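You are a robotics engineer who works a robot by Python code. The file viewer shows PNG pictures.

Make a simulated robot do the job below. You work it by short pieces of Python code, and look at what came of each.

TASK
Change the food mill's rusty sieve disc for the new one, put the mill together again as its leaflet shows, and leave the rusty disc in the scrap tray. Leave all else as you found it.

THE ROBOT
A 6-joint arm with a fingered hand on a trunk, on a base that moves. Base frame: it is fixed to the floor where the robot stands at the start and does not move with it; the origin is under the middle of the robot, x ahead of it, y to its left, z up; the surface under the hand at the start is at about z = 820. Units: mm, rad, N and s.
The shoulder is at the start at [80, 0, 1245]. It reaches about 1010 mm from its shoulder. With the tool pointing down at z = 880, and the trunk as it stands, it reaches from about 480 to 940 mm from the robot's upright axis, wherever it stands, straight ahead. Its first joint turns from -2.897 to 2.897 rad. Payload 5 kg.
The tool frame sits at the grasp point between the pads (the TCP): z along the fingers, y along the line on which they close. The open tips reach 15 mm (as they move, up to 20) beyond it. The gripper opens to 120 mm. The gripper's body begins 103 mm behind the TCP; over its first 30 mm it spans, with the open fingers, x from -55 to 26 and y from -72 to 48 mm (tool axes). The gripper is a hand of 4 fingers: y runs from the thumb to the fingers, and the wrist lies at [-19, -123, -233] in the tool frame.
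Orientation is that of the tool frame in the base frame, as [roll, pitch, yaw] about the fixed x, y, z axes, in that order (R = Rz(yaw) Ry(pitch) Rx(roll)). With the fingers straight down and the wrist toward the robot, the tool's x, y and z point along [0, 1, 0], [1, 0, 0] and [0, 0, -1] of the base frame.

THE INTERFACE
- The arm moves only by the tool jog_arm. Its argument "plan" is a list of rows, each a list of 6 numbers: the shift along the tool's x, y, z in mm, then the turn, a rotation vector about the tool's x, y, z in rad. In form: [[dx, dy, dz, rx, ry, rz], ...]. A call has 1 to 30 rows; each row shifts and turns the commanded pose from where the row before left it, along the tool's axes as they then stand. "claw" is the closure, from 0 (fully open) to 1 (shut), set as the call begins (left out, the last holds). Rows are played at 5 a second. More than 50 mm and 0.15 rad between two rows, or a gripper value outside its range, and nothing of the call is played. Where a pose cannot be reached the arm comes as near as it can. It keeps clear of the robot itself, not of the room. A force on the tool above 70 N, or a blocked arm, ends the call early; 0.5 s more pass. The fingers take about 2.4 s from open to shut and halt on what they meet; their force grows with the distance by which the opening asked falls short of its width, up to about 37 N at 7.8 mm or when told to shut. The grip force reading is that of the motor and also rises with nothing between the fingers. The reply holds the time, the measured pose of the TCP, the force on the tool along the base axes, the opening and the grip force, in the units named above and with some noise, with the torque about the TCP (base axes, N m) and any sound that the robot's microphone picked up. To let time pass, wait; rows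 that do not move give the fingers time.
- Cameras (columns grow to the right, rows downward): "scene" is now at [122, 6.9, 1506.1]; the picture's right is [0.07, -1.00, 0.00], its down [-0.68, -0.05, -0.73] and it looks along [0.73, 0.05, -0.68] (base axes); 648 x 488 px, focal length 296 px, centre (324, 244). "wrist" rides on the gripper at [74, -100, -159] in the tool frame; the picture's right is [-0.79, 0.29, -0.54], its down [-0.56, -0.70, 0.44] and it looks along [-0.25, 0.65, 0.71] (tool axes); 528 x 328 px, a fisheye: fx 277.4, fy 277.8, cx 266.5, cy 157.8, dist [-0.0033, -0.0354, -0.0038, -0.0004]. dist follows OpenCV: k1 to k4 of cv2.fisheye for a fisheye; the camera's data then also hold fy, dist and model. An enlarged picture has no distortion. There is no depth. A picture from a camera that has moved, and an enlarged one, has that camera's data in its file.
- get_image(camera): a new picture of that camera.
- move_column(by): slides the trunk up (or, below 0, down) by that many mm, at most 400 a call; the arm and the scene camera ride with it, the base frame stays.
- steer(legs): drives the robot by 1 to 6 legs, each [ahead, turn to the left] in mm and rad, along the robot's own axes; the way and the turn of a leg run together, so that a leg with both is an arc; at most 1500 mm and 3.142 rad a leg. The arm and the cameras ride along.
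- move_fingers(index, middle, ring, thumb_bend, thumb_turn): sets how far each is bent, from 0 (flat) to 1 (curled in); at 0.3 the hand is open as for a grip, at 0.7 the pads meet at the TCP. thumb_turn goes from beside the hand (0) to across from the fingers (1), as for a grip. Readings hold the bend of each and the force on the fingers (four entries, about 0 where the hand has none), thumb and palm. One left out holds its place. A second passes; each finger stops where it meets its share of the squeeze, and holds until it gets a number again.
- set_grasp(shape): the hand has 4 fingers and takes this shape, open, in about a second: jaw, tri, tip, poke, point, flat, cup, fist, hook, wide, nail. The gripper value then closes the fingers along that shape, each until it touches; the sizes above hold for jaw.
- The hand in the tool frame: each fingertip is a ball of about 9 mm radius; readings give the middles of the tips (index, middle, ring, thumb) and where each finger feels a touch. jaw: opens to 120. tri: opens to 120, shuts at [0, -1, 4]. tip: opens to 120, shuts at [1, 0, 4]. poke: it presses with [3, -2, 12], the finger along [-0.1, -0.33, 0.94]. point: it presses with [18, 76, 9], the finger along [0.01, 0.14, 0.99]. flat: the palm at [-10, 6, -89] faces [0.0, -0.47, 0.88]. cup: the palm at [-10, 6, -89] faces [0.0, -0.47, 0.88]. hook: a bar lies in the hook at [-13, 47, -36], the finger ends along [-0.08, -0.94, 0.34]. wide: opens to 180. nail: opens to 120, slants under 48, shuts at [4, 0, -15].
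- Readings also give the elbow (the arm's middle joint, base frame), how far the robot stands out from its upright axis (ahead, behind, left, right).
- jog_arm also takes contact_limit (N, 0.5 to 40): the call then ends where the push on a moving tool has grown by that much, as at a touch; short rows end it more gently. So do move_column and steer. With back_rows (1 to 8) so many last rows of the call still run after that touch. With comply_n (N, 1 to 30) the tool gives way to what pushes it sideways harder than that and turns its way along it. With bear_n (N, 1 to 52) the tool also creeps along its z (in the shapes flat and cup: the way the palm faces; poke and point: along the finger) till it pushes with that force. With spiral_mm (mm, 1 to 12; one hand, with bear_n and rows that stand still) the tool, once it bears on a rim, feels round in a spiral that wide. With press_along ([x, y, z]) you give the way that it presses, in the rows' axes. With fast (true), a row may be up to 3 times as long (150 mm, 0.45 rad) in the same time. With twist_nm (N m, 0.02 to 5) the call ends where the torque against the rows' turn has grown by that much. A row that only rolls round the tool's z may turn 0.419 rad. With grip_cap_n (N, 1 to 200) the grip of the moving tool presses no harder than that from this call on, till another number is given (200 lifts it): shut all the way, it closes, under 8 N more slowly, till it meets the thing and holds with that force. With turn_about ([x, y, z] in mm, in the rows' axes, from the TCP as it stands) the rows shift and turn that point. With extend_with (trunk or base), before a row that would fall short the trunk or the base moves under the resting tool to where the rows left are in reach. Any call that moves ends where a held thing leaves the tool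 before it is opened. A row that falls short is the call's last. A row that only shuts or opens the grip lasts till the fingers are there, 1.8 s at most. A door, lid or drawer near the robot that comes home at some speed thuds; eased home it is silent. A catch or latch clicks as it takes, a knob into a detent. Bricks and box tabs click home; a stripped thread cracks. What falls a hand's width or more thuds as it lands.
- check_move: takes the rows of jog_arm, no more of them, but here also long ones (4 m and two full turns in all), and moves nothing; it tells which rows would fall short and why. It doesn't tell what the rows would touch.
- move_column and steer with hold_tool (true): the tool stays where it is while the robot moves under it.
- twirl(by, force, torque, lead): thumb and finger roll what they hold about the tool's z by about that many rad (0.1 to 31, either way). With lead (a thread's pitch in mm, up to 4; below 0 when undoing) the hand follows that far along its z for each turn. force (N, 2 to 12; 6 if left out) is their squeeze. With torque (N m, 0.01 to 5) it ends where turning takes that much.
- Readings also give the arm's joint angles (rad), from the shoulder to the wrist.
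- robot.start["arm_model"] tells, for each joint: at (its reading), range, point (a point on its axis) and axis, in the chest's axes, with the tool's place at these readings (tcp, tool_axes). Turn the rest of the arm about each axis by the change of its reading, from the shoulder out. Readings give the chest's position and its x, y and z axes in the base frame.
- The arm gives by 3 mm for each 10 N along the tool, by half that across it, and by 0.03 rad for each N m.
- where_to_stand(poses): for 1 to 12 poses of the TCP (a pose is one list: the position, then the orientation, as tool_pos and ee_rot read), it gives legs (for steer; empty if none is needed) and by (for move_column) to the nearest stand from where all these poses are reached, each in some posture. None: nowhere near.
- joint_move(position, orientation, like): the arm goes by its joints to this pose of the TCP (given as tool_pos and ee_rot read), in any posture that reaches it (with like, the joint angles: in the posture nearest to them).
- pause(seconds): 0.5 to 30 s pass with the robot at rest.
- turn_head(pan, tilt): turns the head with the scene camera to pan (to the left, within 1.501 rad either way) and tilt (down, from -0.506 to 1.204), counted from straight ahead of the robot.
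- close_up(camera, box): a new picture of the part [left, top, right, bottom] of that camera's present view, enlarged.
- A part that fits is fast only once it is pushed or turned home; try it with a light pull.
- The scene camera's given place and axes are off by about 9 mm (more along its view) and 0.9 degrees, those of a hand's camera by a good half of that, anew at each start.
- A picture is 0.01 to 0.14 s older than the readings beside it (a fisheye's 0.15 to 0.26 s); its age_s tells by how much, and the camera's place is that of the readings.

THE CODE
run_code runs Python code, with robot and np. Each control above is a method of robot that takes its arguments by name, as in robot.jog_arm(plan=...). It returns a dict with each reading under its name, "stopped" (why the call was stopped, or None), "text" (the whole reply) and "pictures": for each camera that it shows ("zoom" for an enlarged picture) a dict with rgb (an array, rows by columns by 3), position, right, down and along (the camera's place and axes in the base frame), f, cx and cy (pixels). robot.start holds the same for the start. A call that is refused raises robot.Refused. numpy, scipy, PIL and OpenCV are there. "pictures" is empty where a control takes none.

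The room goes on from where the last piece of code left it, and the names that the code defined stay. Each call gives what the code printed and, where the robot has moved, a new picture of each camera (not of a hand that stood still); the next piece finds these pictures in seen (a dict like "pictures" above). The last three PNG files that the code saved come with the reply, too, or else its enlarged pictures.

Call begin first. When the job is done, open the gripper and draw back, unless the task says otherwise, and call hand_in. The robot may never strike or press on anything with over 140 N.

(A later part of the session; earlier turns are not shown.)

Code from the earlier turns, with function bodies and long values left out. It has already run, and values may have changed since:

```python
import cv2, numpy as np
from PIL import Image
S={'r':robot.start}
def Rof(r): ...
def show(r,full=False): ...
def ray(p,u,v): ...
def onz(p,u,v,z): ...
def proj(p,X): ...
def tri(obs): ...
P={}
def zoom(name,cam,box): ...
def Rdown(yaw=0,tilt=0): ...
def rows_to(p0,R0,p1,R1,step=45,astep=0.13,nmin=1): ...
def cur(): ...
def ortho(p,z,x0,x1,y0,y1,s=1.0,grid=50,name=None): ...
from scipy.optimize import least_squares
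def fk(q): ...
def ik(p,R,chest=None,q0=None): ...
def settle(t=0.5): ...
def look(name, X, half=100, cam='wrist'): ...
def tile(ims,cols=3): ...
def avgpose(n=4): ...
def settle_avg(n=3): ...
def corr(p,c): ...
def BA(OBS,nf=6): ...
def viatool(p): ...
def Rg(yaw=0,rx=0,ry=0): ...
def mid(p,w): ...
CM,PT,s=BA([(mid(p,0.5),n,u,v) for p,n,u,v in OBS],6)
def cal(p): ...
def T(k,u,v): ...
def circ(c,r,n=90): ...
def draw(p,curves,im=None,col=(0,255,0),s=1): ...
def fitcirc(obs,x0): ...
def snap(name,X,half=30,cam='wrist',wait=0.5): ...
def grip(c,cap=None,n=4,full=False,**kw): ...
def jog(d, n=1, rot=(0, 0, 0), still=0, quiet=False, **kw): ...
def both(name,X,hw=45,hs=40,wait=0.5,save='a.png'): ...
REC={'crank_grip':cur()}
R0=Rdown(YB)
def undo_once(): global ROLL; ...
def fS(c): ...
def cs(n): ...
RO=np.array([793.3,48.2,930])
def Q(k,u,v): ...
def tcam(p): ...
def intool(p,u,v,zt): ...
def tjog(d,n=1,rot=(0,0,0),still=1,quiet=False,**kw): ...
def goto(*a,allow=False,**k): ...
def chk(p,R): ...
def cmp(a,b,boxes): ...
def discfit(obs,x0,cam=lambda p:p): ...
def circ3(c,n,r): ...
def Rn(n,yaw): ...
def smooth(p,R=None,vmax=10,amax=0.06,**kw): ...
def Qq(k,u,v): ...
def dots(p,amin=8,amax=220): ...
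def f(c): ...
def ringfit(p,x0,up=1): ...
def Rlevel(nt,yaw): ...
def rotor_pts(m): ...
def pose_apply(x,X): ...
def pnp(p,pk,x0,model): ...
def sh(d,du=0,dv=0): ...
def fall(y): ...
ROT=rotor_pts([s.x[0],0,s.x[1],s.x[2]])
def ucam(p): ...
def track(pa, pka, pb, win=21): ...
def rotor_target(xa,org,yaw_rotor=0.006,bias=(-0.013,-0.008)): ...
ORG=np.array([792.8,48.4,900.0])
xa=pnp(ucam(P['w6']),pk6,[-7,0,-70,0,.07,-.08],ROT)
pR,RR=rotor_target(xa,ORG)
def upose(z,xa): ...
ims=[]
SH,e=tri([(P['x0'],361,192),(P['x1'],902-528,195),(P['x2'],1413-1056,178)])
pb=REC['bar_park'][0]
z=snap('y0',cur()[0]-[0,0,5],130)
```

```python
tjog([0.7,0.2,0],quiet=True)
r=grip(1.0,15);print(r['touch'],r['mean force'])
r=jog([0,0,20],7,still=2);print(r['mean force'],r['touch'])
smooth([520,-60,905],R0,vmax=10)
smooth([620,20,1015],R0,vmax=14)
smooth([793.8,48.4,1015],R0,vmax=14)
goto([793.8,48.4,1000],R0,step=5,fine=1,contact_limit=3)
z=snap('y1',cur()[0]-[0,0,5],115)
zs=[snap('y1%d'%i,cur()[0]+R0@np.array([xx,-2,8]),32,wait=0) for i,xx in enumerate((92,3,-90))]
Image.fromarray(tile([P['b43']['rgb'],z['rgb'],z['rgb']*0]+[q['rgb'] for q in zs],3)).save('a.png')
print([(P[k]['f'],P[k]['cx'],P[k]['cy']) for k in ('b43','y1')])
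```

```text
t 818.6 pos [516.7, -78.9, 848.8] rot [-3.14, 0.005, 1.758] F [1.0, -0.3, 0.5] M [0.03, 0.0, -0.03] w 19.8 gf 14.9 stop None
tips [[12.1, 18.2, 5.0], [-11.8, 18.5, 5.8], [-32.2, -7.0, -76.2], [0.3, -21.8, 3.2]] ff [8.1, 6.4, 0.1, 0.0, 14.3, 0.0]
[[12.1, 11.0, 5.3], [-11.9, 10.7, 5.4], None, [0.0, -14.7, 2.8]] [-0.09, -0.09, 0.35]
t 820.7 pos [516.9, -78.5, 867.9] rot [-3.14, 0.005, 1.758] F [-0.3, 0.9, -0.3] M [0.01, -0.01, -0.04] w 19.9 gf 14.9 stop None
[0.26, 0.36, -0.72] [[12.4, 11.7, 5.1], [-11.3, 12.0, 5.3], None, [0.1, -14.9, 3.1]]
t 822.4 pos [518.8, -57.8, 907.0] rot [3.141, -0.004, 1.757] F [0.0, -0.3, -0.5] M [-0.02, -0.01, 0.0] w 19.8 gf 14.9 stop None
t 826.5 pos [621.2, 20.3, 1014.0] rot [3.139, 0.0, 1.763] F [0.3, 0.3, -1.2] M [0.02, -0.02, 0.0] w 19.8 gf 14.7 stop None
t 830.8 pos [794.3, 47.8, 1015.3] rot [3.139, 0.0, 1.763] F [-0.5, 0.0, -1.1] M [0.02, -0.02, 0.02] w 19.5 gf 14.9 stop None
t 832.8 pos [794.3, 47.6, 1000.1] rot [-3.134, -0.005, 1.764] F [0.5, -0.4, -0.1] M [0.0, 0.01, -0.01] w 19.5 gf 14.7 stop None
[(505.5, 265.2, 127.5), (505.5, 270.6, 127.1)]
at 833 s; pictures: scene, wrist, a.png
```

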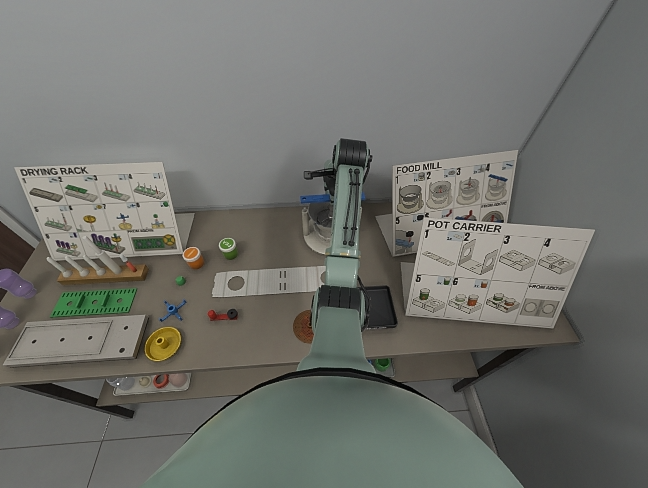

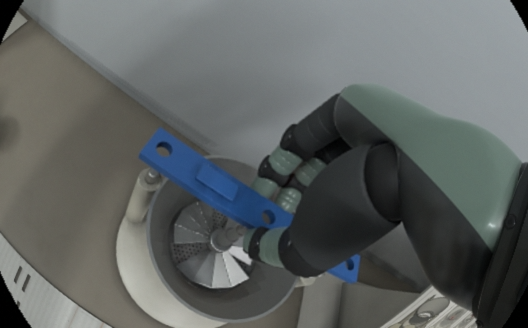

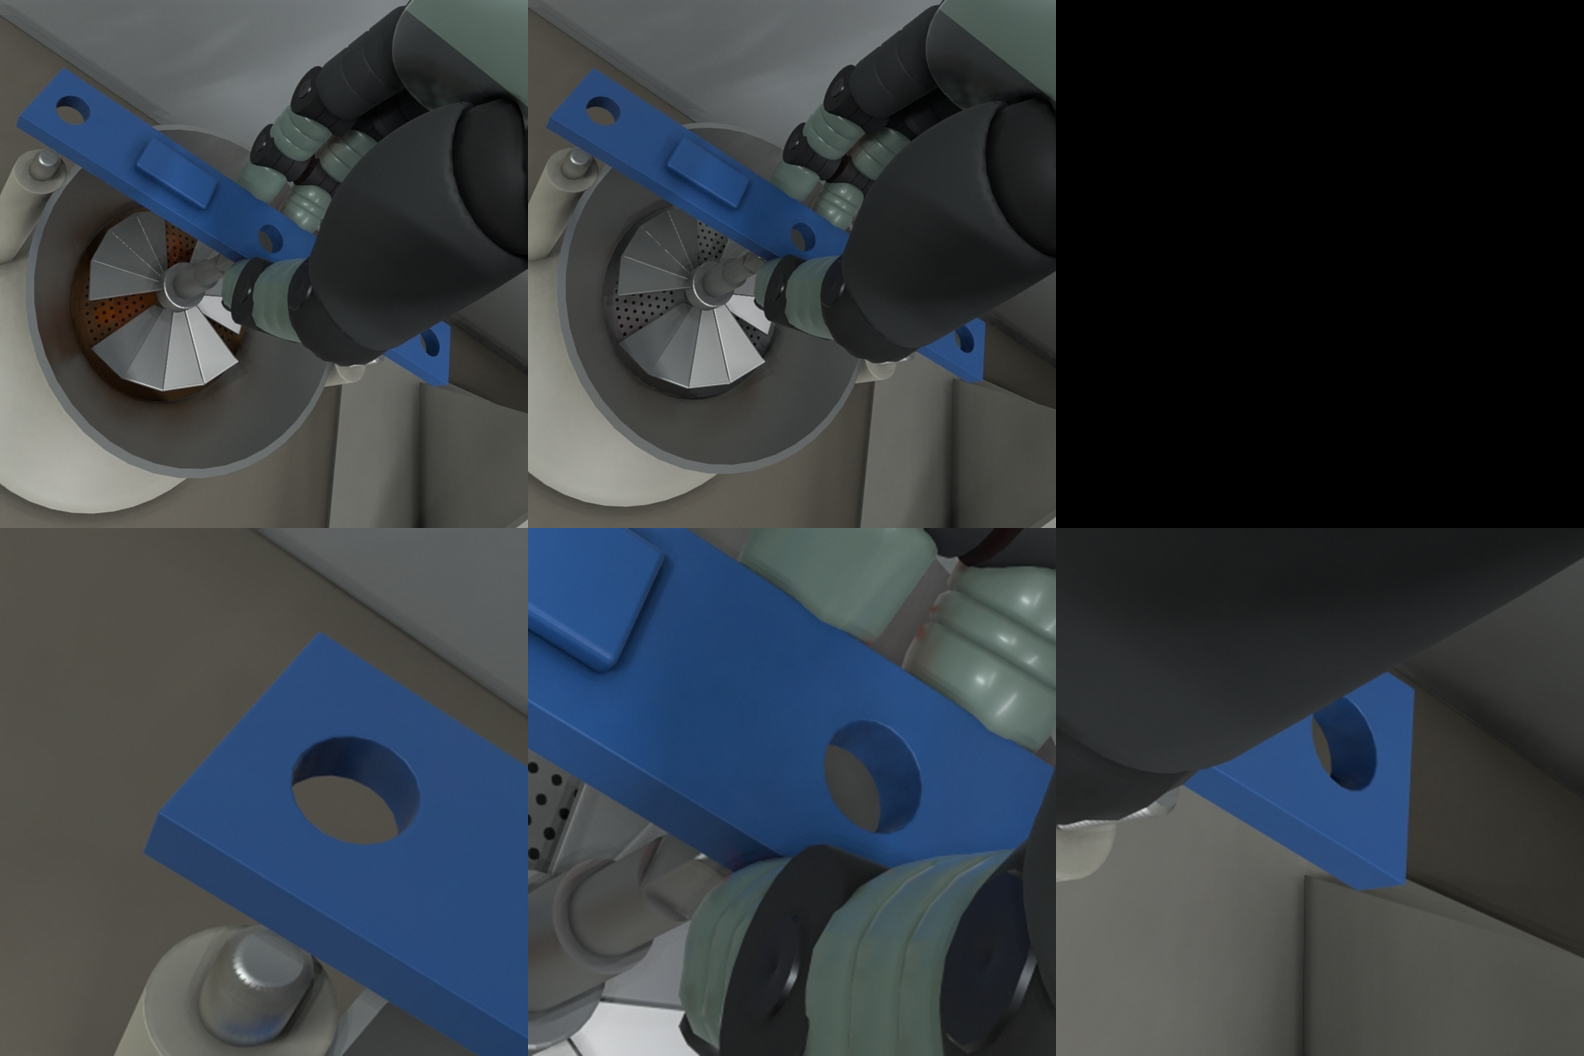

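```python
tjog([0,0,0],rot=(-0.006,0,0),quiet=True)
r=jog([0,0,-12],4,still=1,contact_limit=2.5)
r=jog([0,0,-10],10,still=1,contact_limit=2.5)
z=snap('y2',cur()[0]-[0,0,5],115);print(S['r']['mean force'])
zs=[snap('y2%d'%i,cur()[0]+R0@np.array([xx,-2,8]),32,wait=0) for i,xx in enumerate((92,3,-90))]
Image.fromarray(tile([P['b41']['rgb'],z['rgb'],z['rgb']*0]+[q['rgb'] for q in zs],3)).save('a.png')
print([(P[k]['f'],P[k]['cx'],P[k]['cy']) for k in ('b41','y2')])
```

```text
t 835.1 pos [794.0, 47.1, 988.4] rot [3.14, -0.003, 1.754] F [-0.1, 0.2, -0.1] M [-0.02, 0.0, -0.02] w 19.5 gf 15.2 stop None
t 837.5 pos [793.3, 49.0, 978.7] rot [3.14, -0.001, 1.754] F [0.6, -0.2, -0.8] M [0.04, 0.02, 0.0] w 20.0 gf 15.2 stop None
[0.02, 0.09, -0.56]
[(505.5, 270.6, 127.1), (505.5, 273.3, 126.7)]
at 838 s; pictures: scene, wrist, a.png
```

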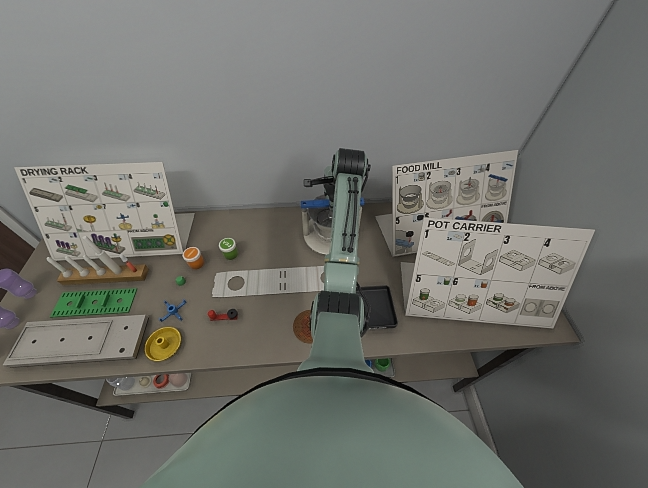

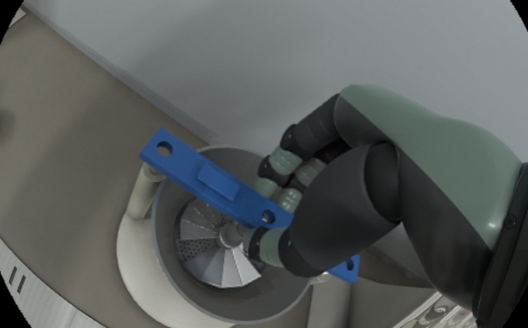

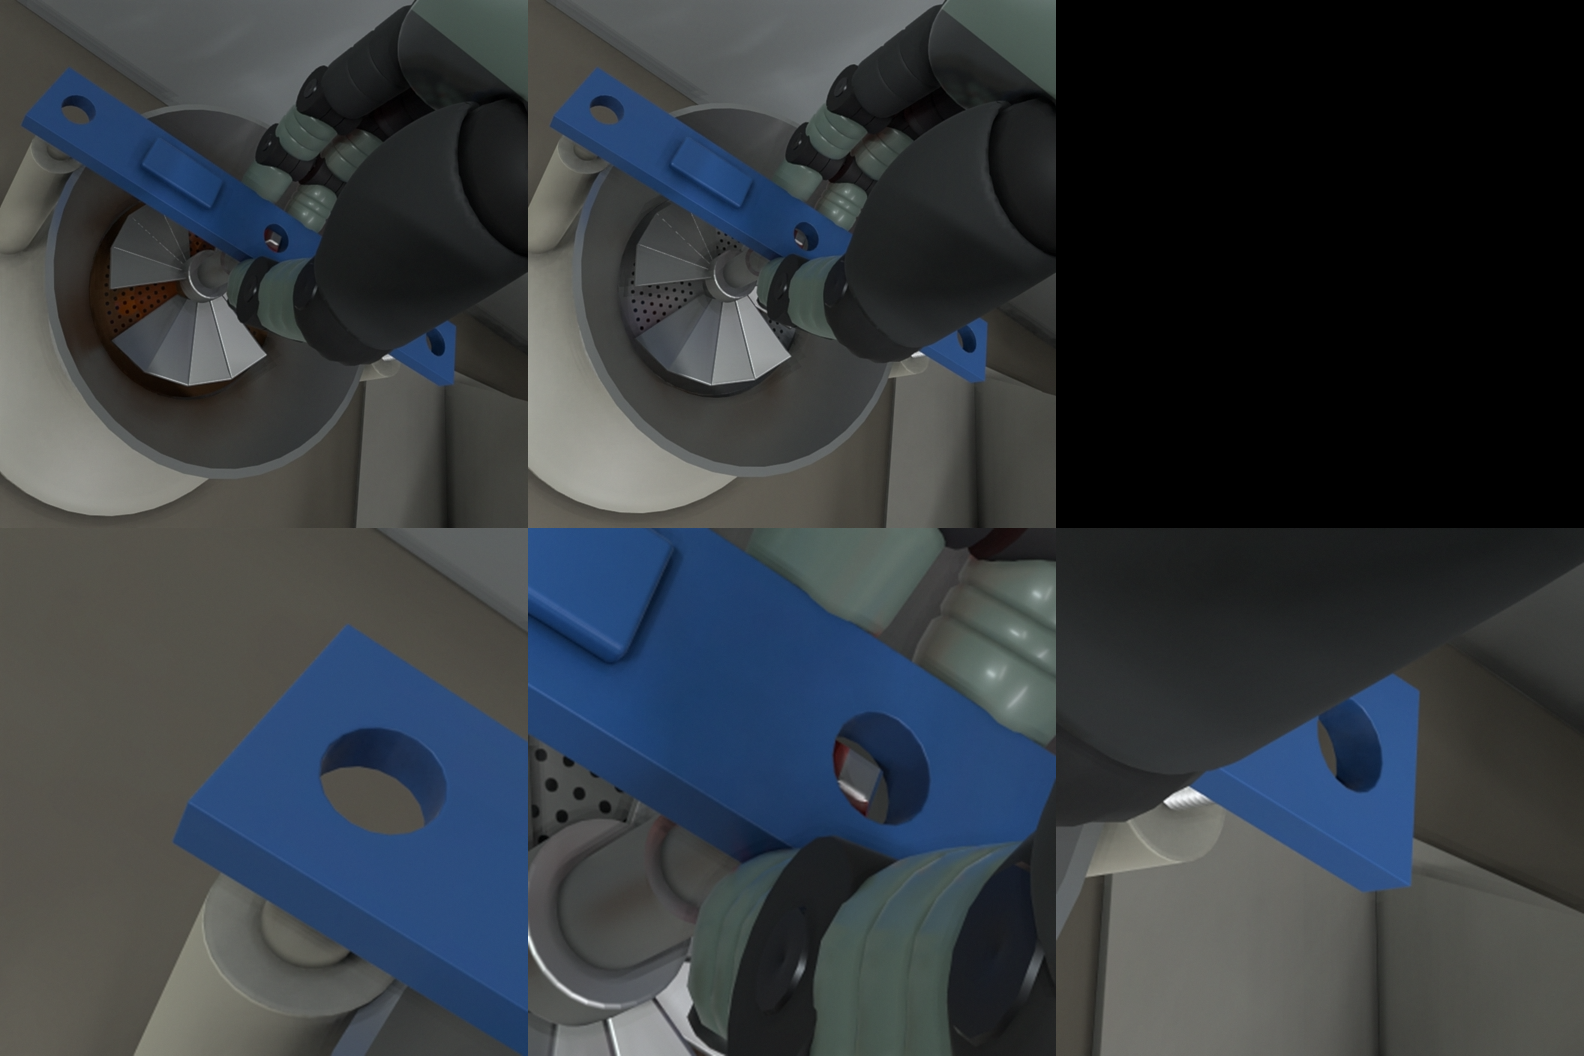

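```python
r=jog([0,0,-10],10,still=2,contact_limit=2.5);print(r.get('mean force'))
z=snap('y3',cur()[0]-[0,0,5],115);print(S['r']['mean force'])
zs=[snap('y3%d'%i,cur()[0]+R0@np.array([xx,-2,8]),32,wait=0) for i,xx in enumerate((92,3,-90))]
Image.fromarray(tile([P['b40']['rgb'],z['rgb'],z['rgb']*0]+[q['rgb'] for q in zs],3)).save('a.png')
```

```text
t 840.7 pos [793.5, 47.0, 968.9] rot [3.14, -0.001, 1.754] F [0.5, 0.6, -0.5] M [0.0, -0.02, 0.01] w 20.0 gf 15.2 stop None
[-0.07, 0.37, -0.85]
[0.32, 0.4, -0.3]
at 841 s; pictures: scene, wrist, a.png
```

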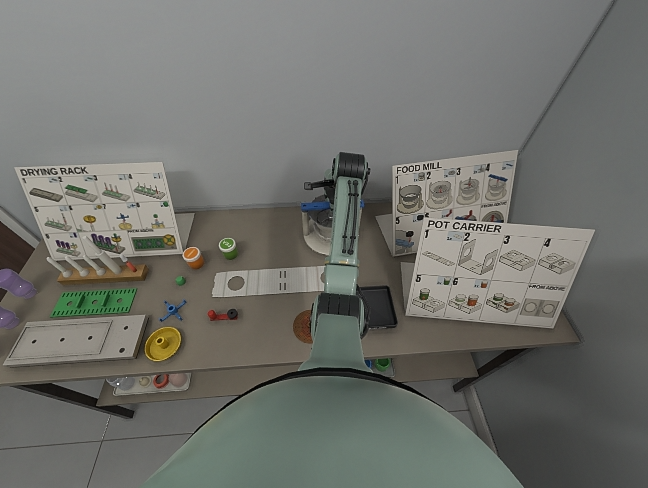

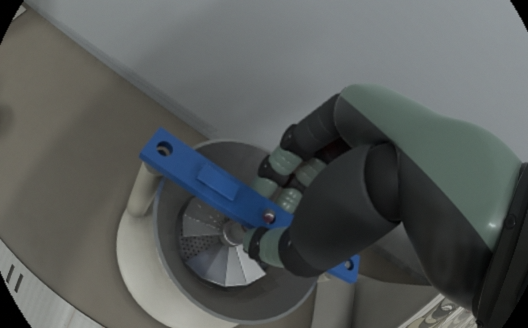

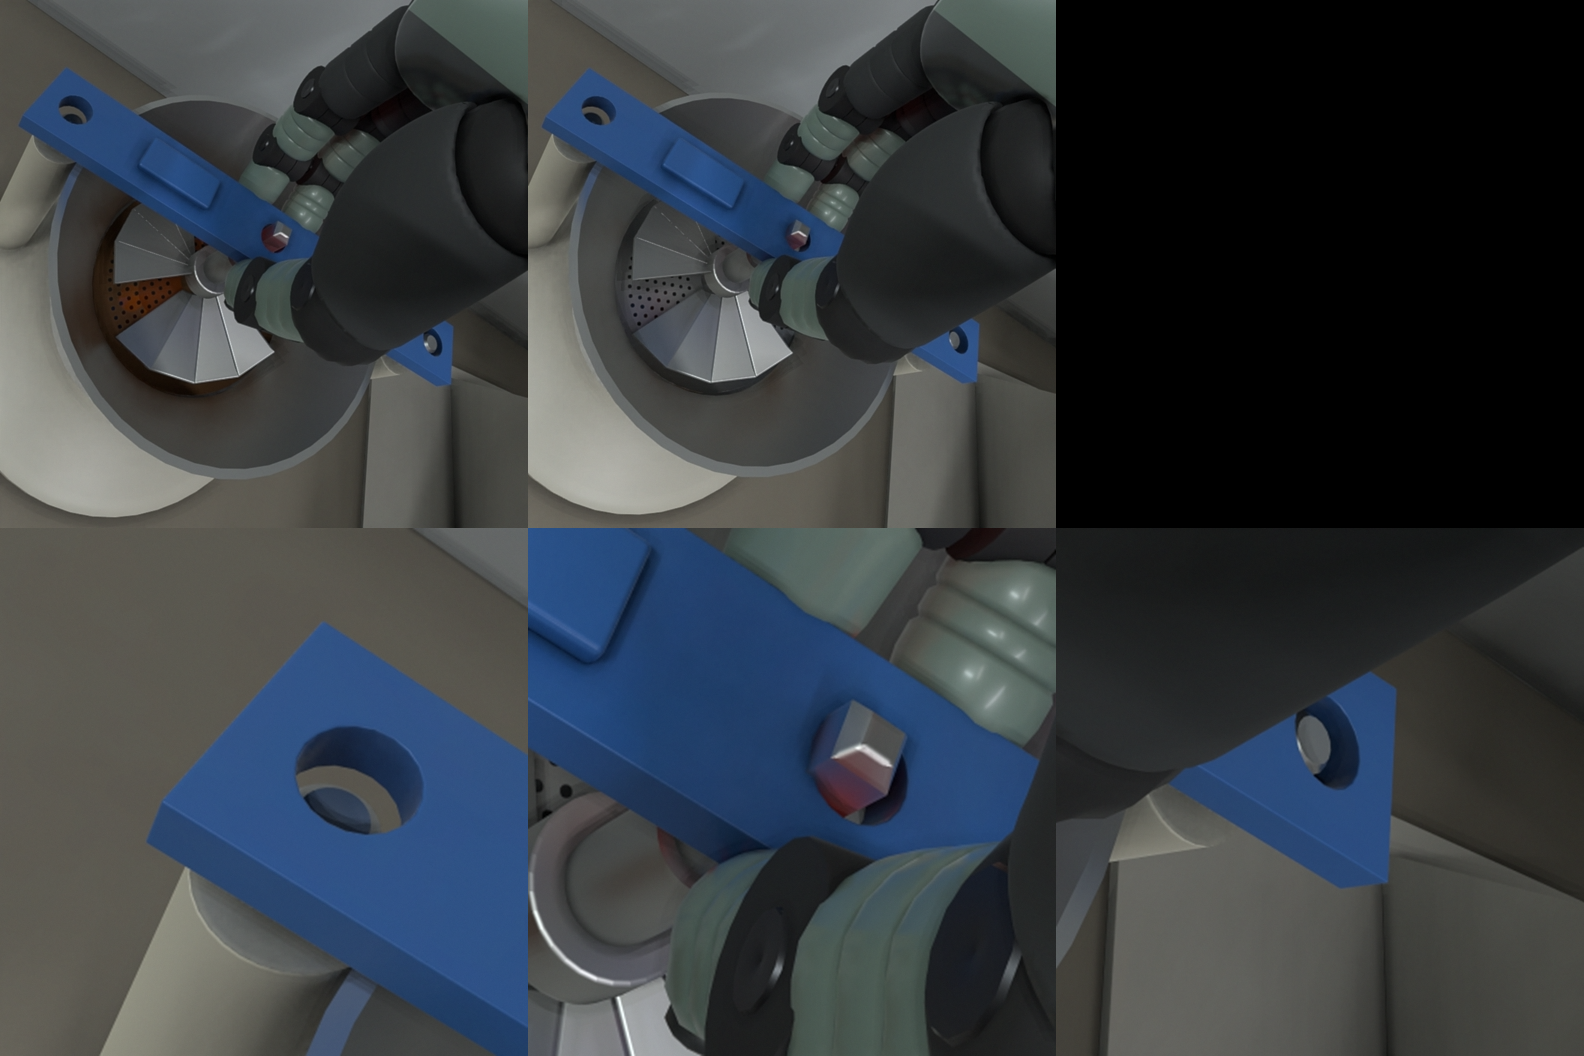

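```python
jog([0.3,0.5,0],1,still=1,quiet=True)
r=jog([0,0,-19],19,contact_limit=3)
z=snap('y4',cur()[0]-[0,0,5],115);print(S['r']['mean force'],S['r']['moment'])
zs=[snap('y4%d'%i,cur()[0]+R0@np.array([xx,-2,8]),32,wait=0) for i,xx in enumerate((92,3,-90))]
Image.fromarray(tile([P['b2']['rgb'],z['rgb'],z['rgb']*0]+[q['rgb'] for q in zs],3)).save('a.png')
```

```text
t 842.9 pos [795.0, 48.2, 968.1] rot [3.14, -0.003, 1.754] F [1.0, -0.7, -0.5] M [-0.02, 0.01, -0.03] w 20.0 gf 14.6 stop stopped in row 4: the force on the tool changed by as much as was asked; the commanded pose now lies on the row's line, as far along as the tool got
[-0.07, -0.1, 0.53] [0.01, -0.02, 0.02]
at 843 s; pictures: scene, wrist, a.png
```

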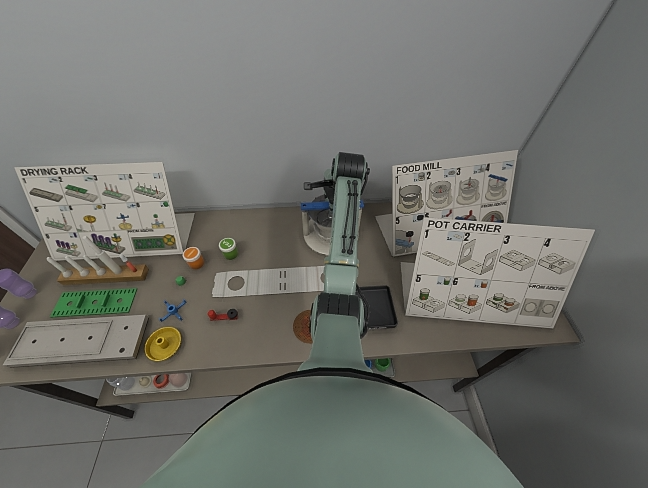

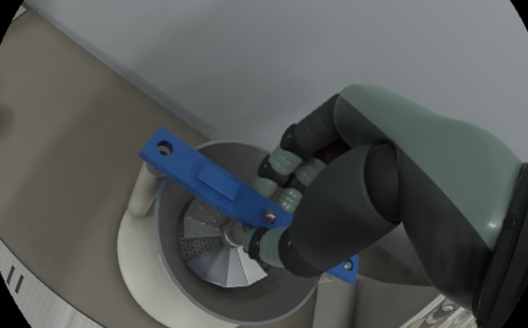

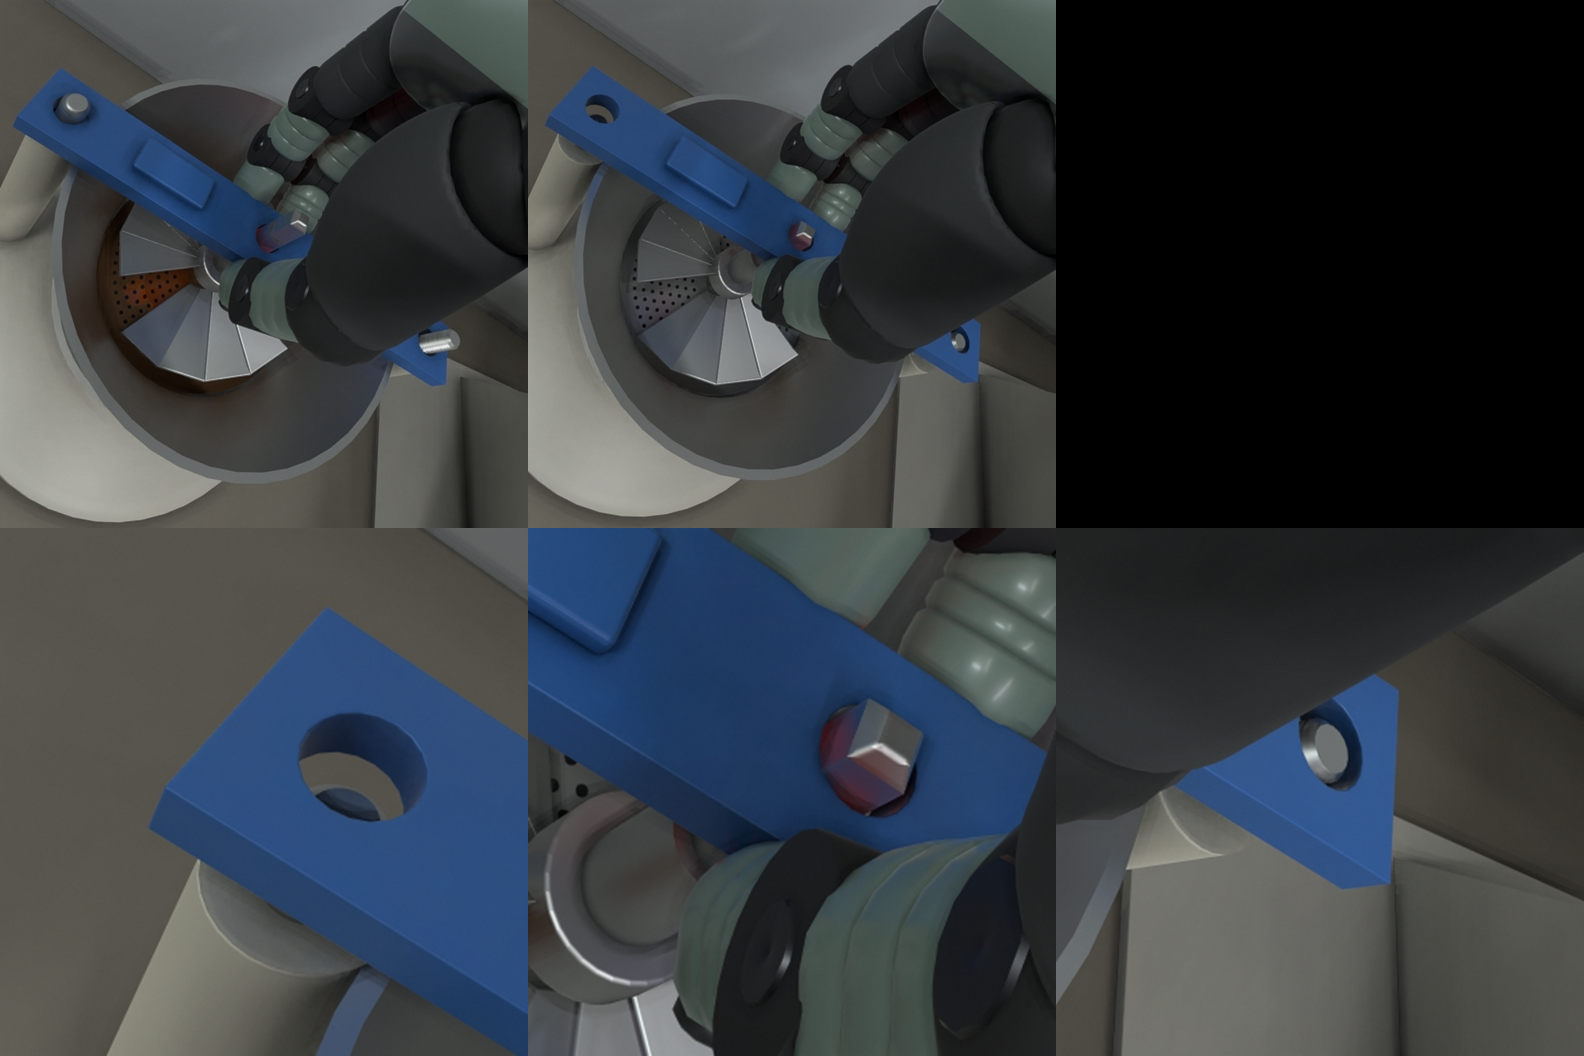

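```python
def circ_fixed(p,pts,z,r0):
    X=np.array([onz(p,u,v,z)[:2] for u,v in pts])
    s=least_squares(lambda c:np.linalg.norm(X-c[:2],axis=1)-c[2],np.r_[X.mean(0),r0]);return s.x
zt=cur()[0][2]
for k,hole,post,ztcp in [('y40',[(299,757),(355,712),(427,775),(375,822),(315,725),(410,732),(320,803)],[(198,880),(215,928),(250,962),(300,977),(345,970)],967.6),
                   ('y30',[(295,772),(352,726),(424,789),(370,835),(311,740),(407,746),(316,817)],[(188,880),(205,927),(240,960),(290,976),(335,970)],968.9),
                   ('y10',[(291,780),(347,736),(420,797),(365,845),(306,749),(403,755),(312,826)],[(144,1000),(160,957),(200,928),(165,1040),(335,1030)],1000.1)]:
    p=ucam(P[k]);
    print(k,'hole',circ_fixed(p,[(u,v-528) for u,v in hole],-1.0,6),'post',circ_fixed(p,[(u,v-528) for u,v in post],945.3-ztcp,11))
print('pin top y10',onz(ucam(P['y10']),273,958-528,959.2-1000.1))
print('centre hole',onz(ucam(P['y11']),873-528,777-528,-1),'stud hole',onz(ucam(P['y42']),1330-1056,743-528,-1),'stud',onz(ucam(P['y42']),1330-1056,751-528,967.3-967.6))
print('shaft',onz(ucam(P['y41']),893-528,737-528,976.5-967.6))
```

```text
y40 hole [-0.085 88.613  6.055] post [-3.169 87.677  9.852]
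y30 hole [-0.858 88.513  6.03 ] post [-2.005 89.035 10.072]
y10 hole [-1.279 88.724  6.038] post [ 0.131 88.394 10.427]
pin top y10 [ -0.578  87.956 -40.9  ]
centre hole [-0.266 -1.226 -1.   ] stud hole [  0.242 -90.918  -1.   ] stud [ -1.237 -90.328  -0.3  ]
shaft [-2.44   1.377  8.9  ]
at 843 s; pictures: none, as the robot has not moved
```

```python
tjog([0,0,-2],1,quiet=True)
tjog([0,-1.7,0],2,rot=(0,0,-0.004),still=2);print(S['r']['mean force'])
r=jog([0,0,-20],20,contact_limit=3)
z=snap('y5',cur()[0]-[0,0,5],115);print(S['r']['mean force'],S['r']['moment'])
zs=[snap('y5%d'%i,cur()[0]+R0@np.array([xx,-2,8]),32,wait=0) for i,xx in enumerate((92,3,-90))]
Image.fromarray(tile([P['b2']['rgb'],z['rgb'],z['rgb']*0]+[q['rgb'] for q in zs],3)).save('a.png')
```

```text
t 844.8 pos [793.9, 48.1, 969.4] rot [3.14, -0.001, 1.764] F [-0.3, 0.1, -0.6] M [-0.03, -0.02, 0.0] w 20.0 gf 15.1 stop None
[0.45, -0.33, -0.44]
t 846.5 pos [792.8, 48.5, 968.4] rot [3.14, -0.001, 1.764] F [-0.2, 0.7, 0.8] M [0.0, 0.0, -0.01] w 20.3 gf 15.0 stop stopped in row 6: the force on the tool changed by as much as was asked; the commanded pose now lies on the row's line, as far along as the tool got
[-0.17, 0.09, 1.0] [-0.02, 0.0, 0.0]
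at 847 s; pictures: scene, wrist, a.png
```

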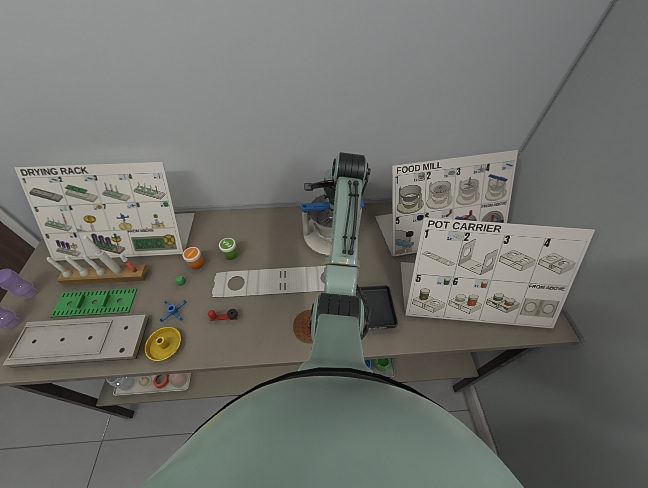

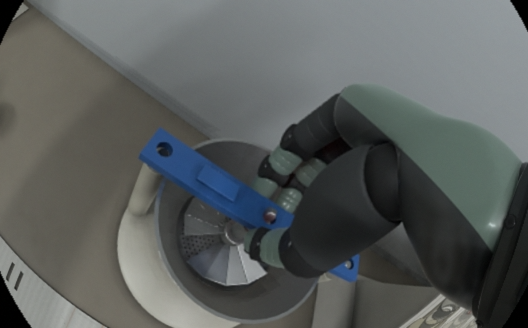

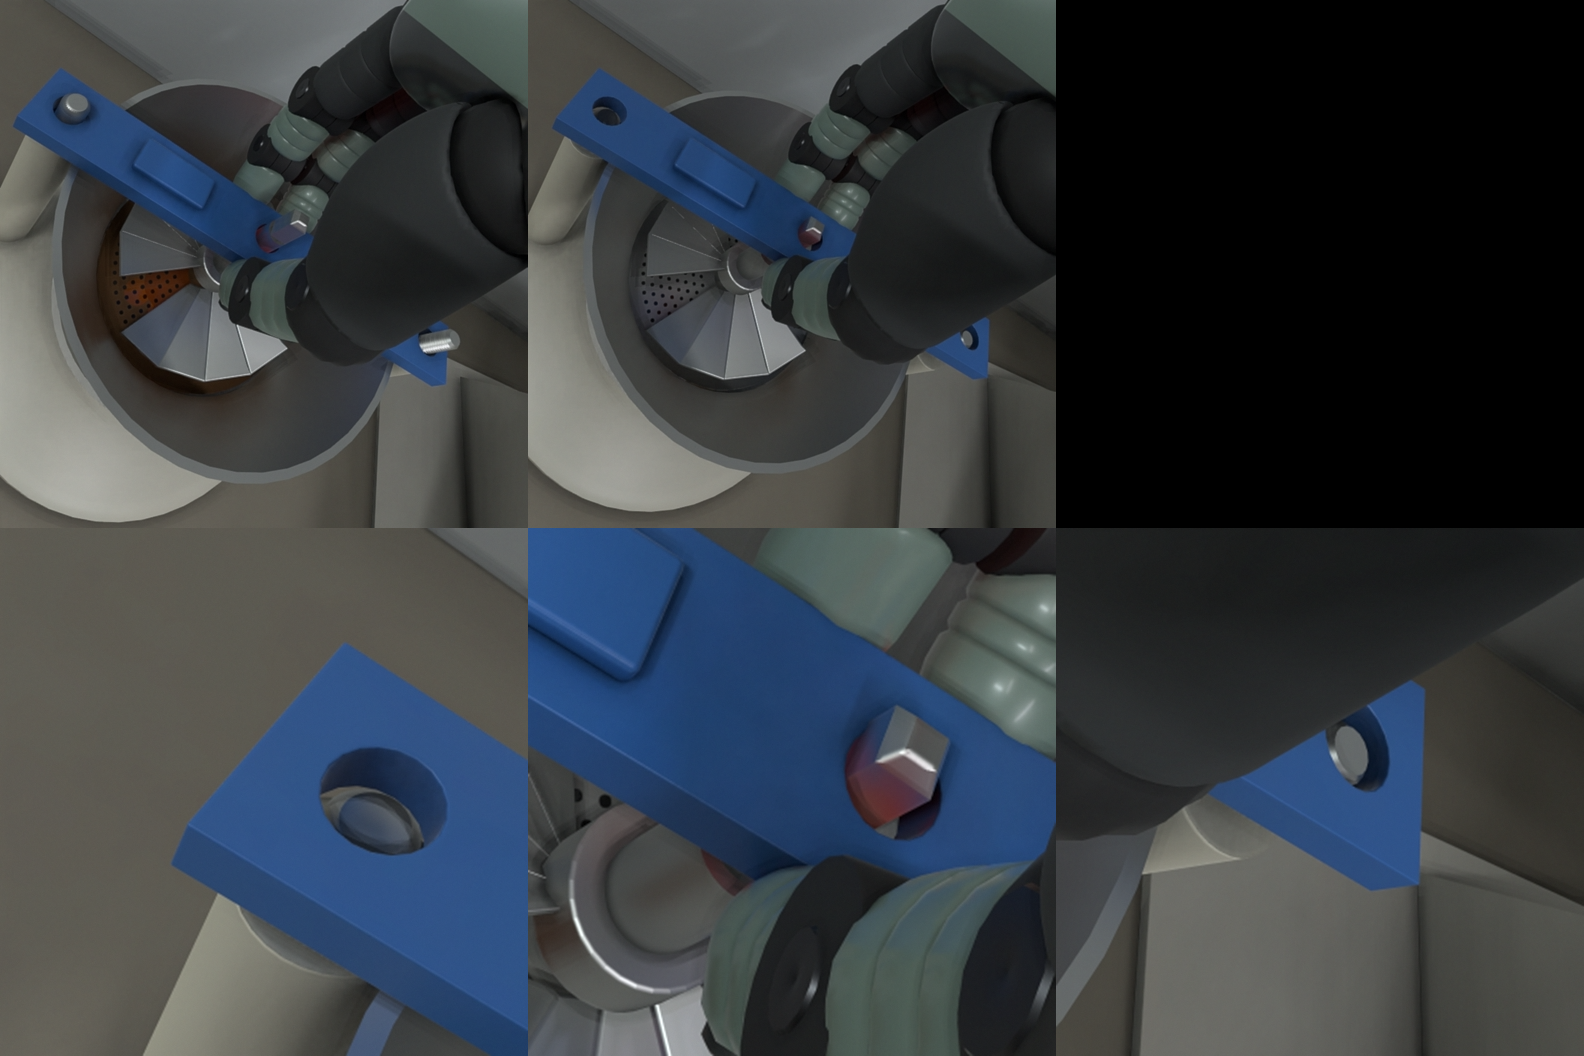

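```python
p=ucam(P['y51'])
print('hole',circ_fixed(p,[(u-528,v-528) for u,v in [(845,768),(855,738),(852,800),(875,830),(905,840),(932,828),(942,800)]],-1,6))
for ztp in (8,9,10): print('shaft',ztp,onz(p,921-528,741-528,ztp))
# same for the removal picture at nearly the same height
p=ucam(P['b40']);print('removal: hole',onz(p,274,238,-1),'shaft',onz(p,283,230,976.5-969.4))
p=ucam(P['y5']);print('now: hole',onz(p,811-528,236,-1),'shaft',onz(p,818-528,225,9))
print('pin hole',onz(ucam(P['y50']),384,801-528,-1),'pin',onz(ucam(P['y50']),374,818-528,-8.5))
print('stud hole',onz(ucam(P['y52']),1357-1056,747-528,-1),'stud',onz(ucam(P['y52']),1352-1056,752-528,-1))
```

```text
hole [ 0.431 -1.919  6.052]
shaft 8 [0.326 0.96  8.   ]
shaft 9 [-0.348  1.433  9.   ]
shaft 10 [-1.022  1.905 10.   ]
removal: hole [-0.207 -2.037 -1.   ] shaft [-0.065 -0.816  7.1  ]
now: hole [ 0.492 -2.194 -1.   ] shaft [0.    1.153 9.   ]
pin hole [-1.501 88.336 -1.   ] pin [ 0.884 88.714 -8.5  ]
stud hole [  1.257 -91.525  -1.   ] stud [  0.193 -90.72   -1.   ]
at 847 s; pictures: none, as the robot has not moved
```

```python
tjog([0,0,-2],1,quiet=True)
tjog([2.0,0,0],2,rot=(0,0,0),still=2);print(S['r']['mean force'])
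r=jog([0,0,-20],20,contact_limit=3)
def barlook(n):
    z=snap(n,cur()[0]-[0,0,5],115);print(S['r']['mean force'],S['r']['moment'],cur()[0])
    zs=[snap(n+'%d'%i,cur()[0]+R0@np.array([xx,-2,8]),32,wait=0) for i,xx in enumerate((92,3,-90))]
    Image.fromarray(tile([q['rgb'] for q in zs],3)).save('a.png')
barlook('y6')
```

```text
t 848.7 pos [792.1, 49.4, 969.4] rot [3.14, -0.001, 1.764] F [1.0, -0.1, -0.9] M [-0.03, 0.02, 0.01] w 20.2 gf 15.2 stop None
[-0.21, -0.63, -0.27]
t 851.1 pos [792.3, 49.3, 961.7] rot [3.14, -0.003, 1.764] F [-0.5, -2.0, -2.3] M [0.04, 0.0, 0.0] w 19.9 gf 15.3 stop stopped in row 9: the force on the tool changed by as much as was asked; the commanded pose now lies on the row's line, as far along as the tool got
[0.4, -2.19, -0.4] [-0.01, -0.01, -0.03] [792.4  49.4 961.5]
at 852 s; pictures: scene, wrist, a.png
```

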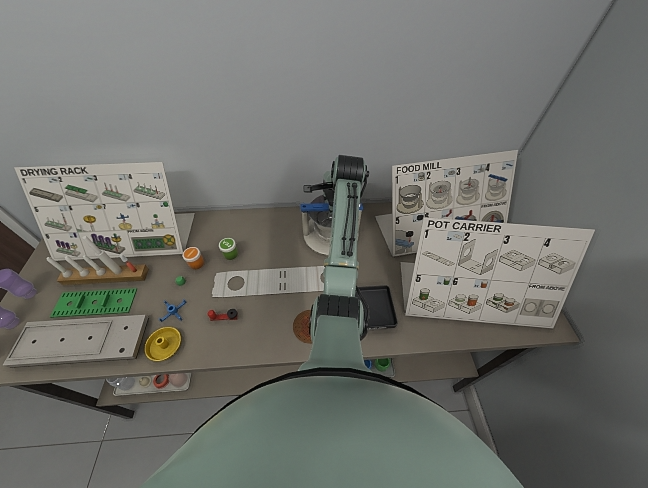

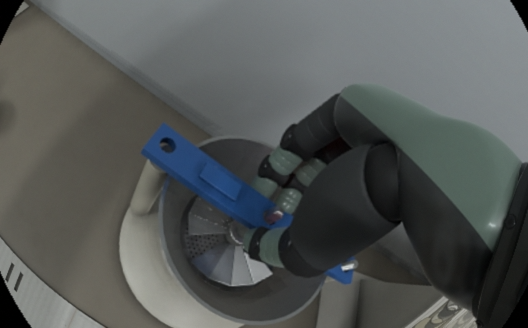

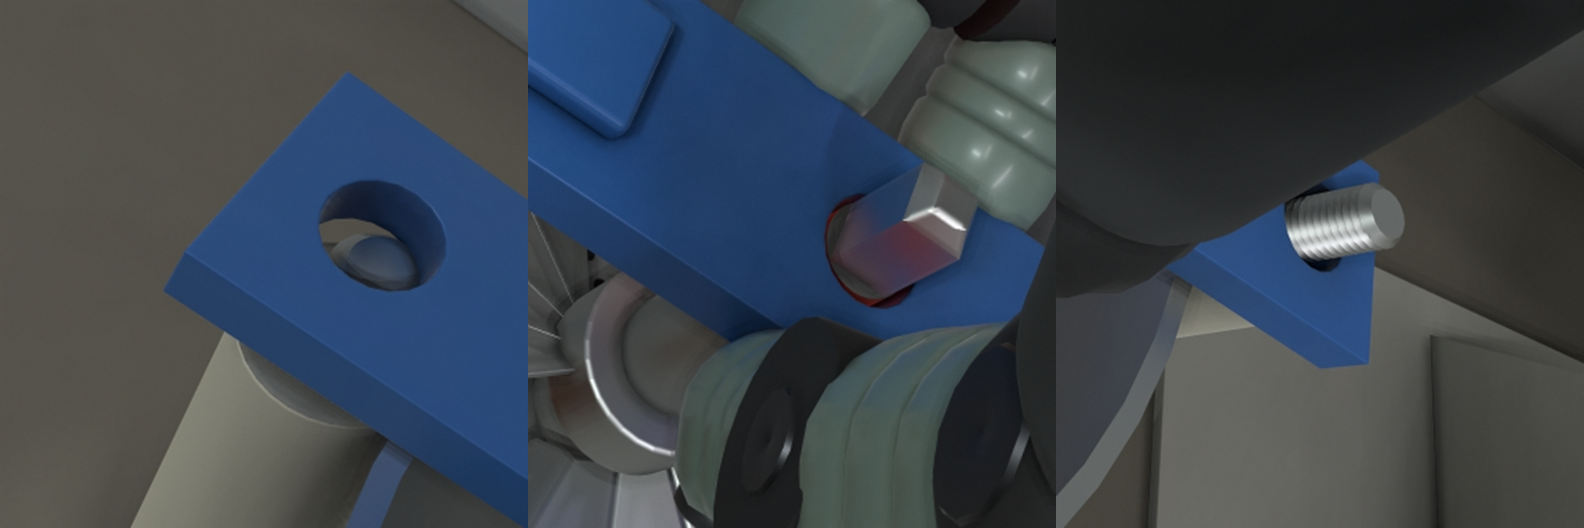

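```python
tjog([-2.2,0,0],3,still=3);print(S['r']['mean force'])
barlook('y7')
```

```text
t 852.9 pos [792.3, 48.5, 962.8] rot [3.14, -0.003, 1.764] F [0.5, 0.9, -1.0] M [0.01, 0.01, -0.01] w 19.9 gf 15.2 stop None
[0.09, 0.38, 0.09]
[0.09, 0.27, -0.29] [0.06, 0.02, 0.0] [792.3  48.3 962.7]
at 853 s; pictures: scene, wrist, a.png
```

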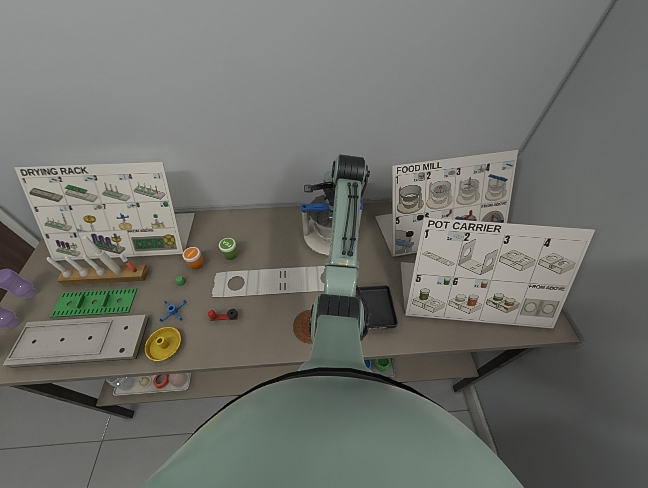

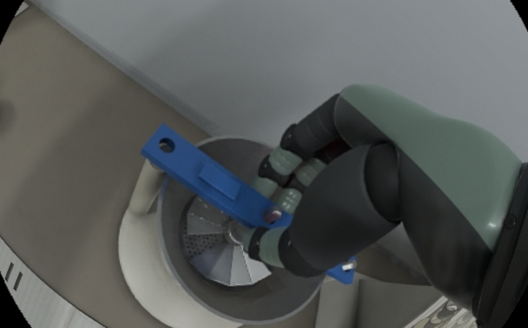

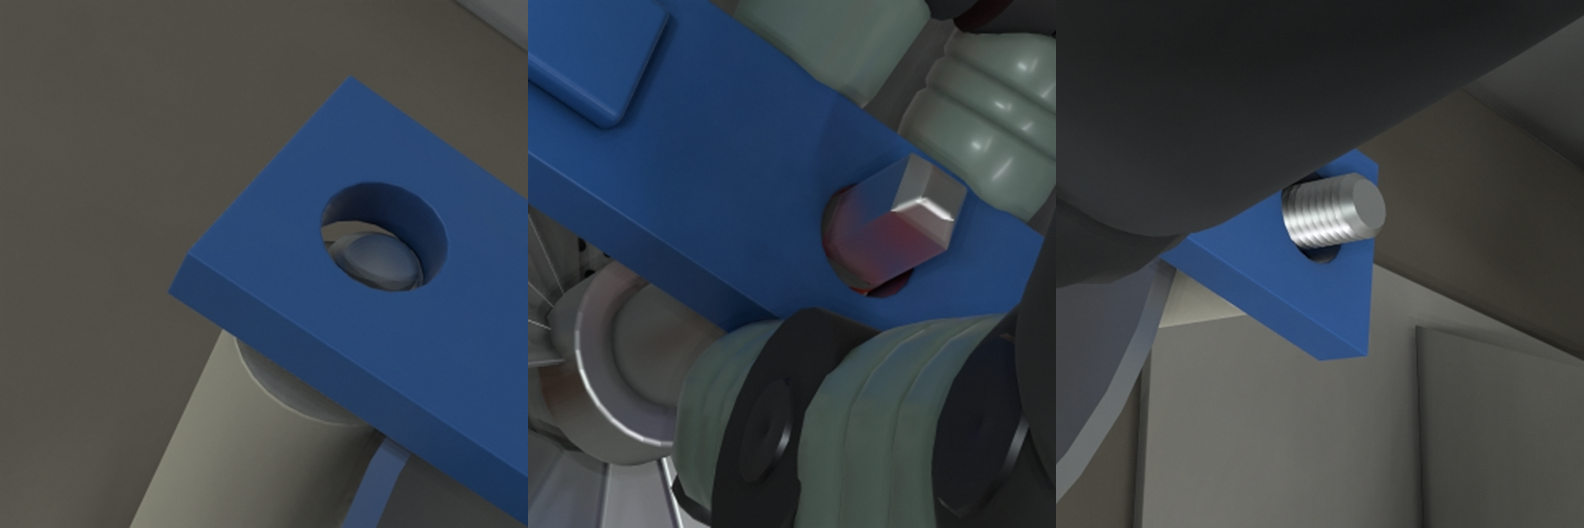

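```python
p=ucam(P['y70']);zp=959.2-962.3
for dz in (7,8):
    hc=circ_fixed(p,[(321,226),(376,182),(447,243),(397,292),(336,196),(430,203),(342,272)],zp+dz,6);print(dz,'hole',hc)
print('pin',onz(p,383,261,zp))
print('post',circ_fixed(p,[(236,338),(252,378),(290,409),(335,424),(372,423)],945.3-962.3,10))
```

```text
7 hole [-0.787 88.275  5.907]
8 hole [-1.436 88.184  5.87 ]
pin [ 1.181 87.65  -3.1  ]
post [-0.249 87.456 10.154]
at 853 s; pictures: none, as the robot has not moved
```

```python
tjog([-0.3,0.3,0],1,rot=(0,0,0.008),still=2);print(S['r']['mean force'])
r=jog([0,0,-12],12,contact_limit=3.5)
barlook('y8')
```

```text
t 854.1 pos [792.4, 48.1, 962.3] rot [3.139, 0.005, 1.757] F [0.3, -0.7, -0.6] M [-0.01, 0.01, 0.0] w 19.9 gf 15.6 stop None
[0.05, -0.16, -1.07]
t 857.1 pos [793.5, 48.1, 953.2] rot [3.139, 0.005, 1.759] F [0.9, 0.1, 1.2] M [0.06, -0.02, 0.0] w 20.5 gf 15.2 stop stopped in row 12: the force on the tool changed by as much as was asked; the commanded pose now lies on the row's line, as far along as the tool got
[0.23, 0.11, 1.07] [0.01, -0.02, 0.03] [793.5  48.1 953.2]
at 858 s; pictures: scene, wrist, a.png
```

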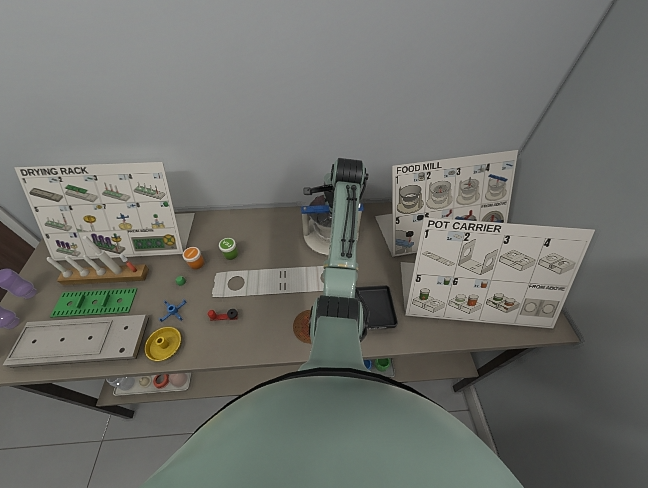

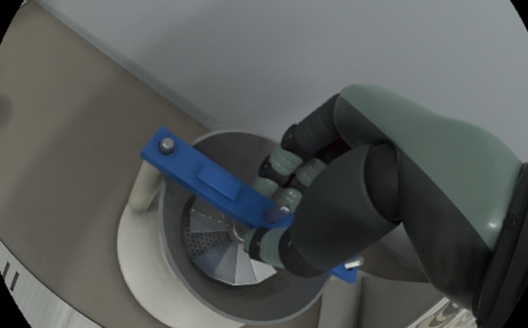

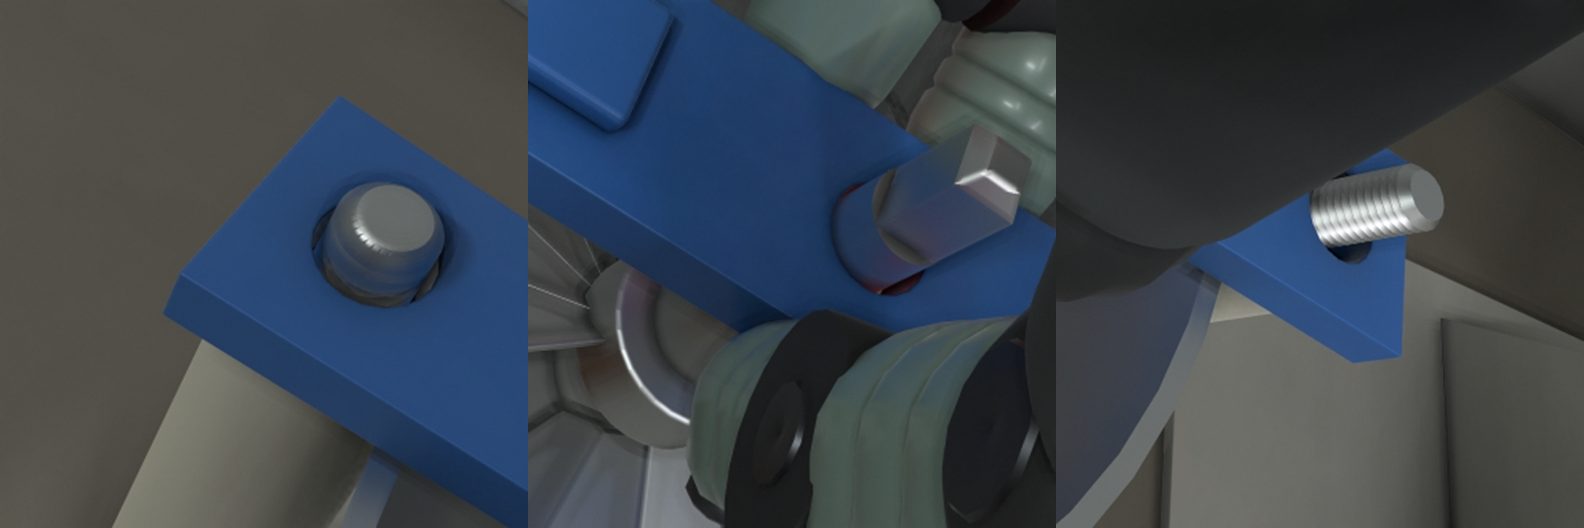

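```python
r=grip(0.6,n=3)
r=jog([0,0,66],6)
z=snap('y9',[793,48,950],110);z1=snap('y9s',[793,48,940],40,'scene',wait=0)
goto([620,150,1020],R0,quiet=True)
S['r']=robot.set_grasp(shape='tip')
z2=snap('y10s',[793,48,920],40,'scene',wait=0.5)
pn=REC['nut_park'][0]
goto([470,290,930],R0,quiet=True,claw=0.62)
goto(pn+[0,0,25],R0,quiet=True,step=20)
goto(pn+[0,0,-0.7],R0,step=6,contact_limit=3,fine=1)
z3=snap('n10',cur()[0],35)
Image.fromarray(tile([draw(z,[PT[n] for n in ('pin','shaft','stud','bBL','bFL')]),z3['rgb'],P['sA']['rgb'],z2['rgb']],2)).save('a.png')
```

```text
t 859.5 pos [793.6, 48.1, 952.8] rot [3.139, 0.005, 1.759] F [-0.2, -0.7, 0.0] M [-0.01, -0.03, 0.03] w 46.2 gf 0.1 stop None
tips [[11.0, 32.1, 4.5], [-10.8, 32.4, 5.1], [-33.2, -7.7, -65.7], [-0.8, -34.2, 3.8]] ff [0.0, 0.1, 0.1, 0.0, 0.1, 0.1]
t 861.1 pos [792.6, 47.6, 1019.0] rot [3.139, 0.005, 1.757] F [0.7, -0.4, 0.1] M [0.02, -0.01, -0.01] w 46.2 gf 0.1 stop None
t 869.4 pos [447.0, 304.2, 843.5] rot [3.141, -0.001, 1.764] F [0.2, 0.6, 0.6] M [0.03, 0.01, 0.01] w 43.3 gf 0.0 stop None
at 870 s; pictures: scene, wrist, a.png
```

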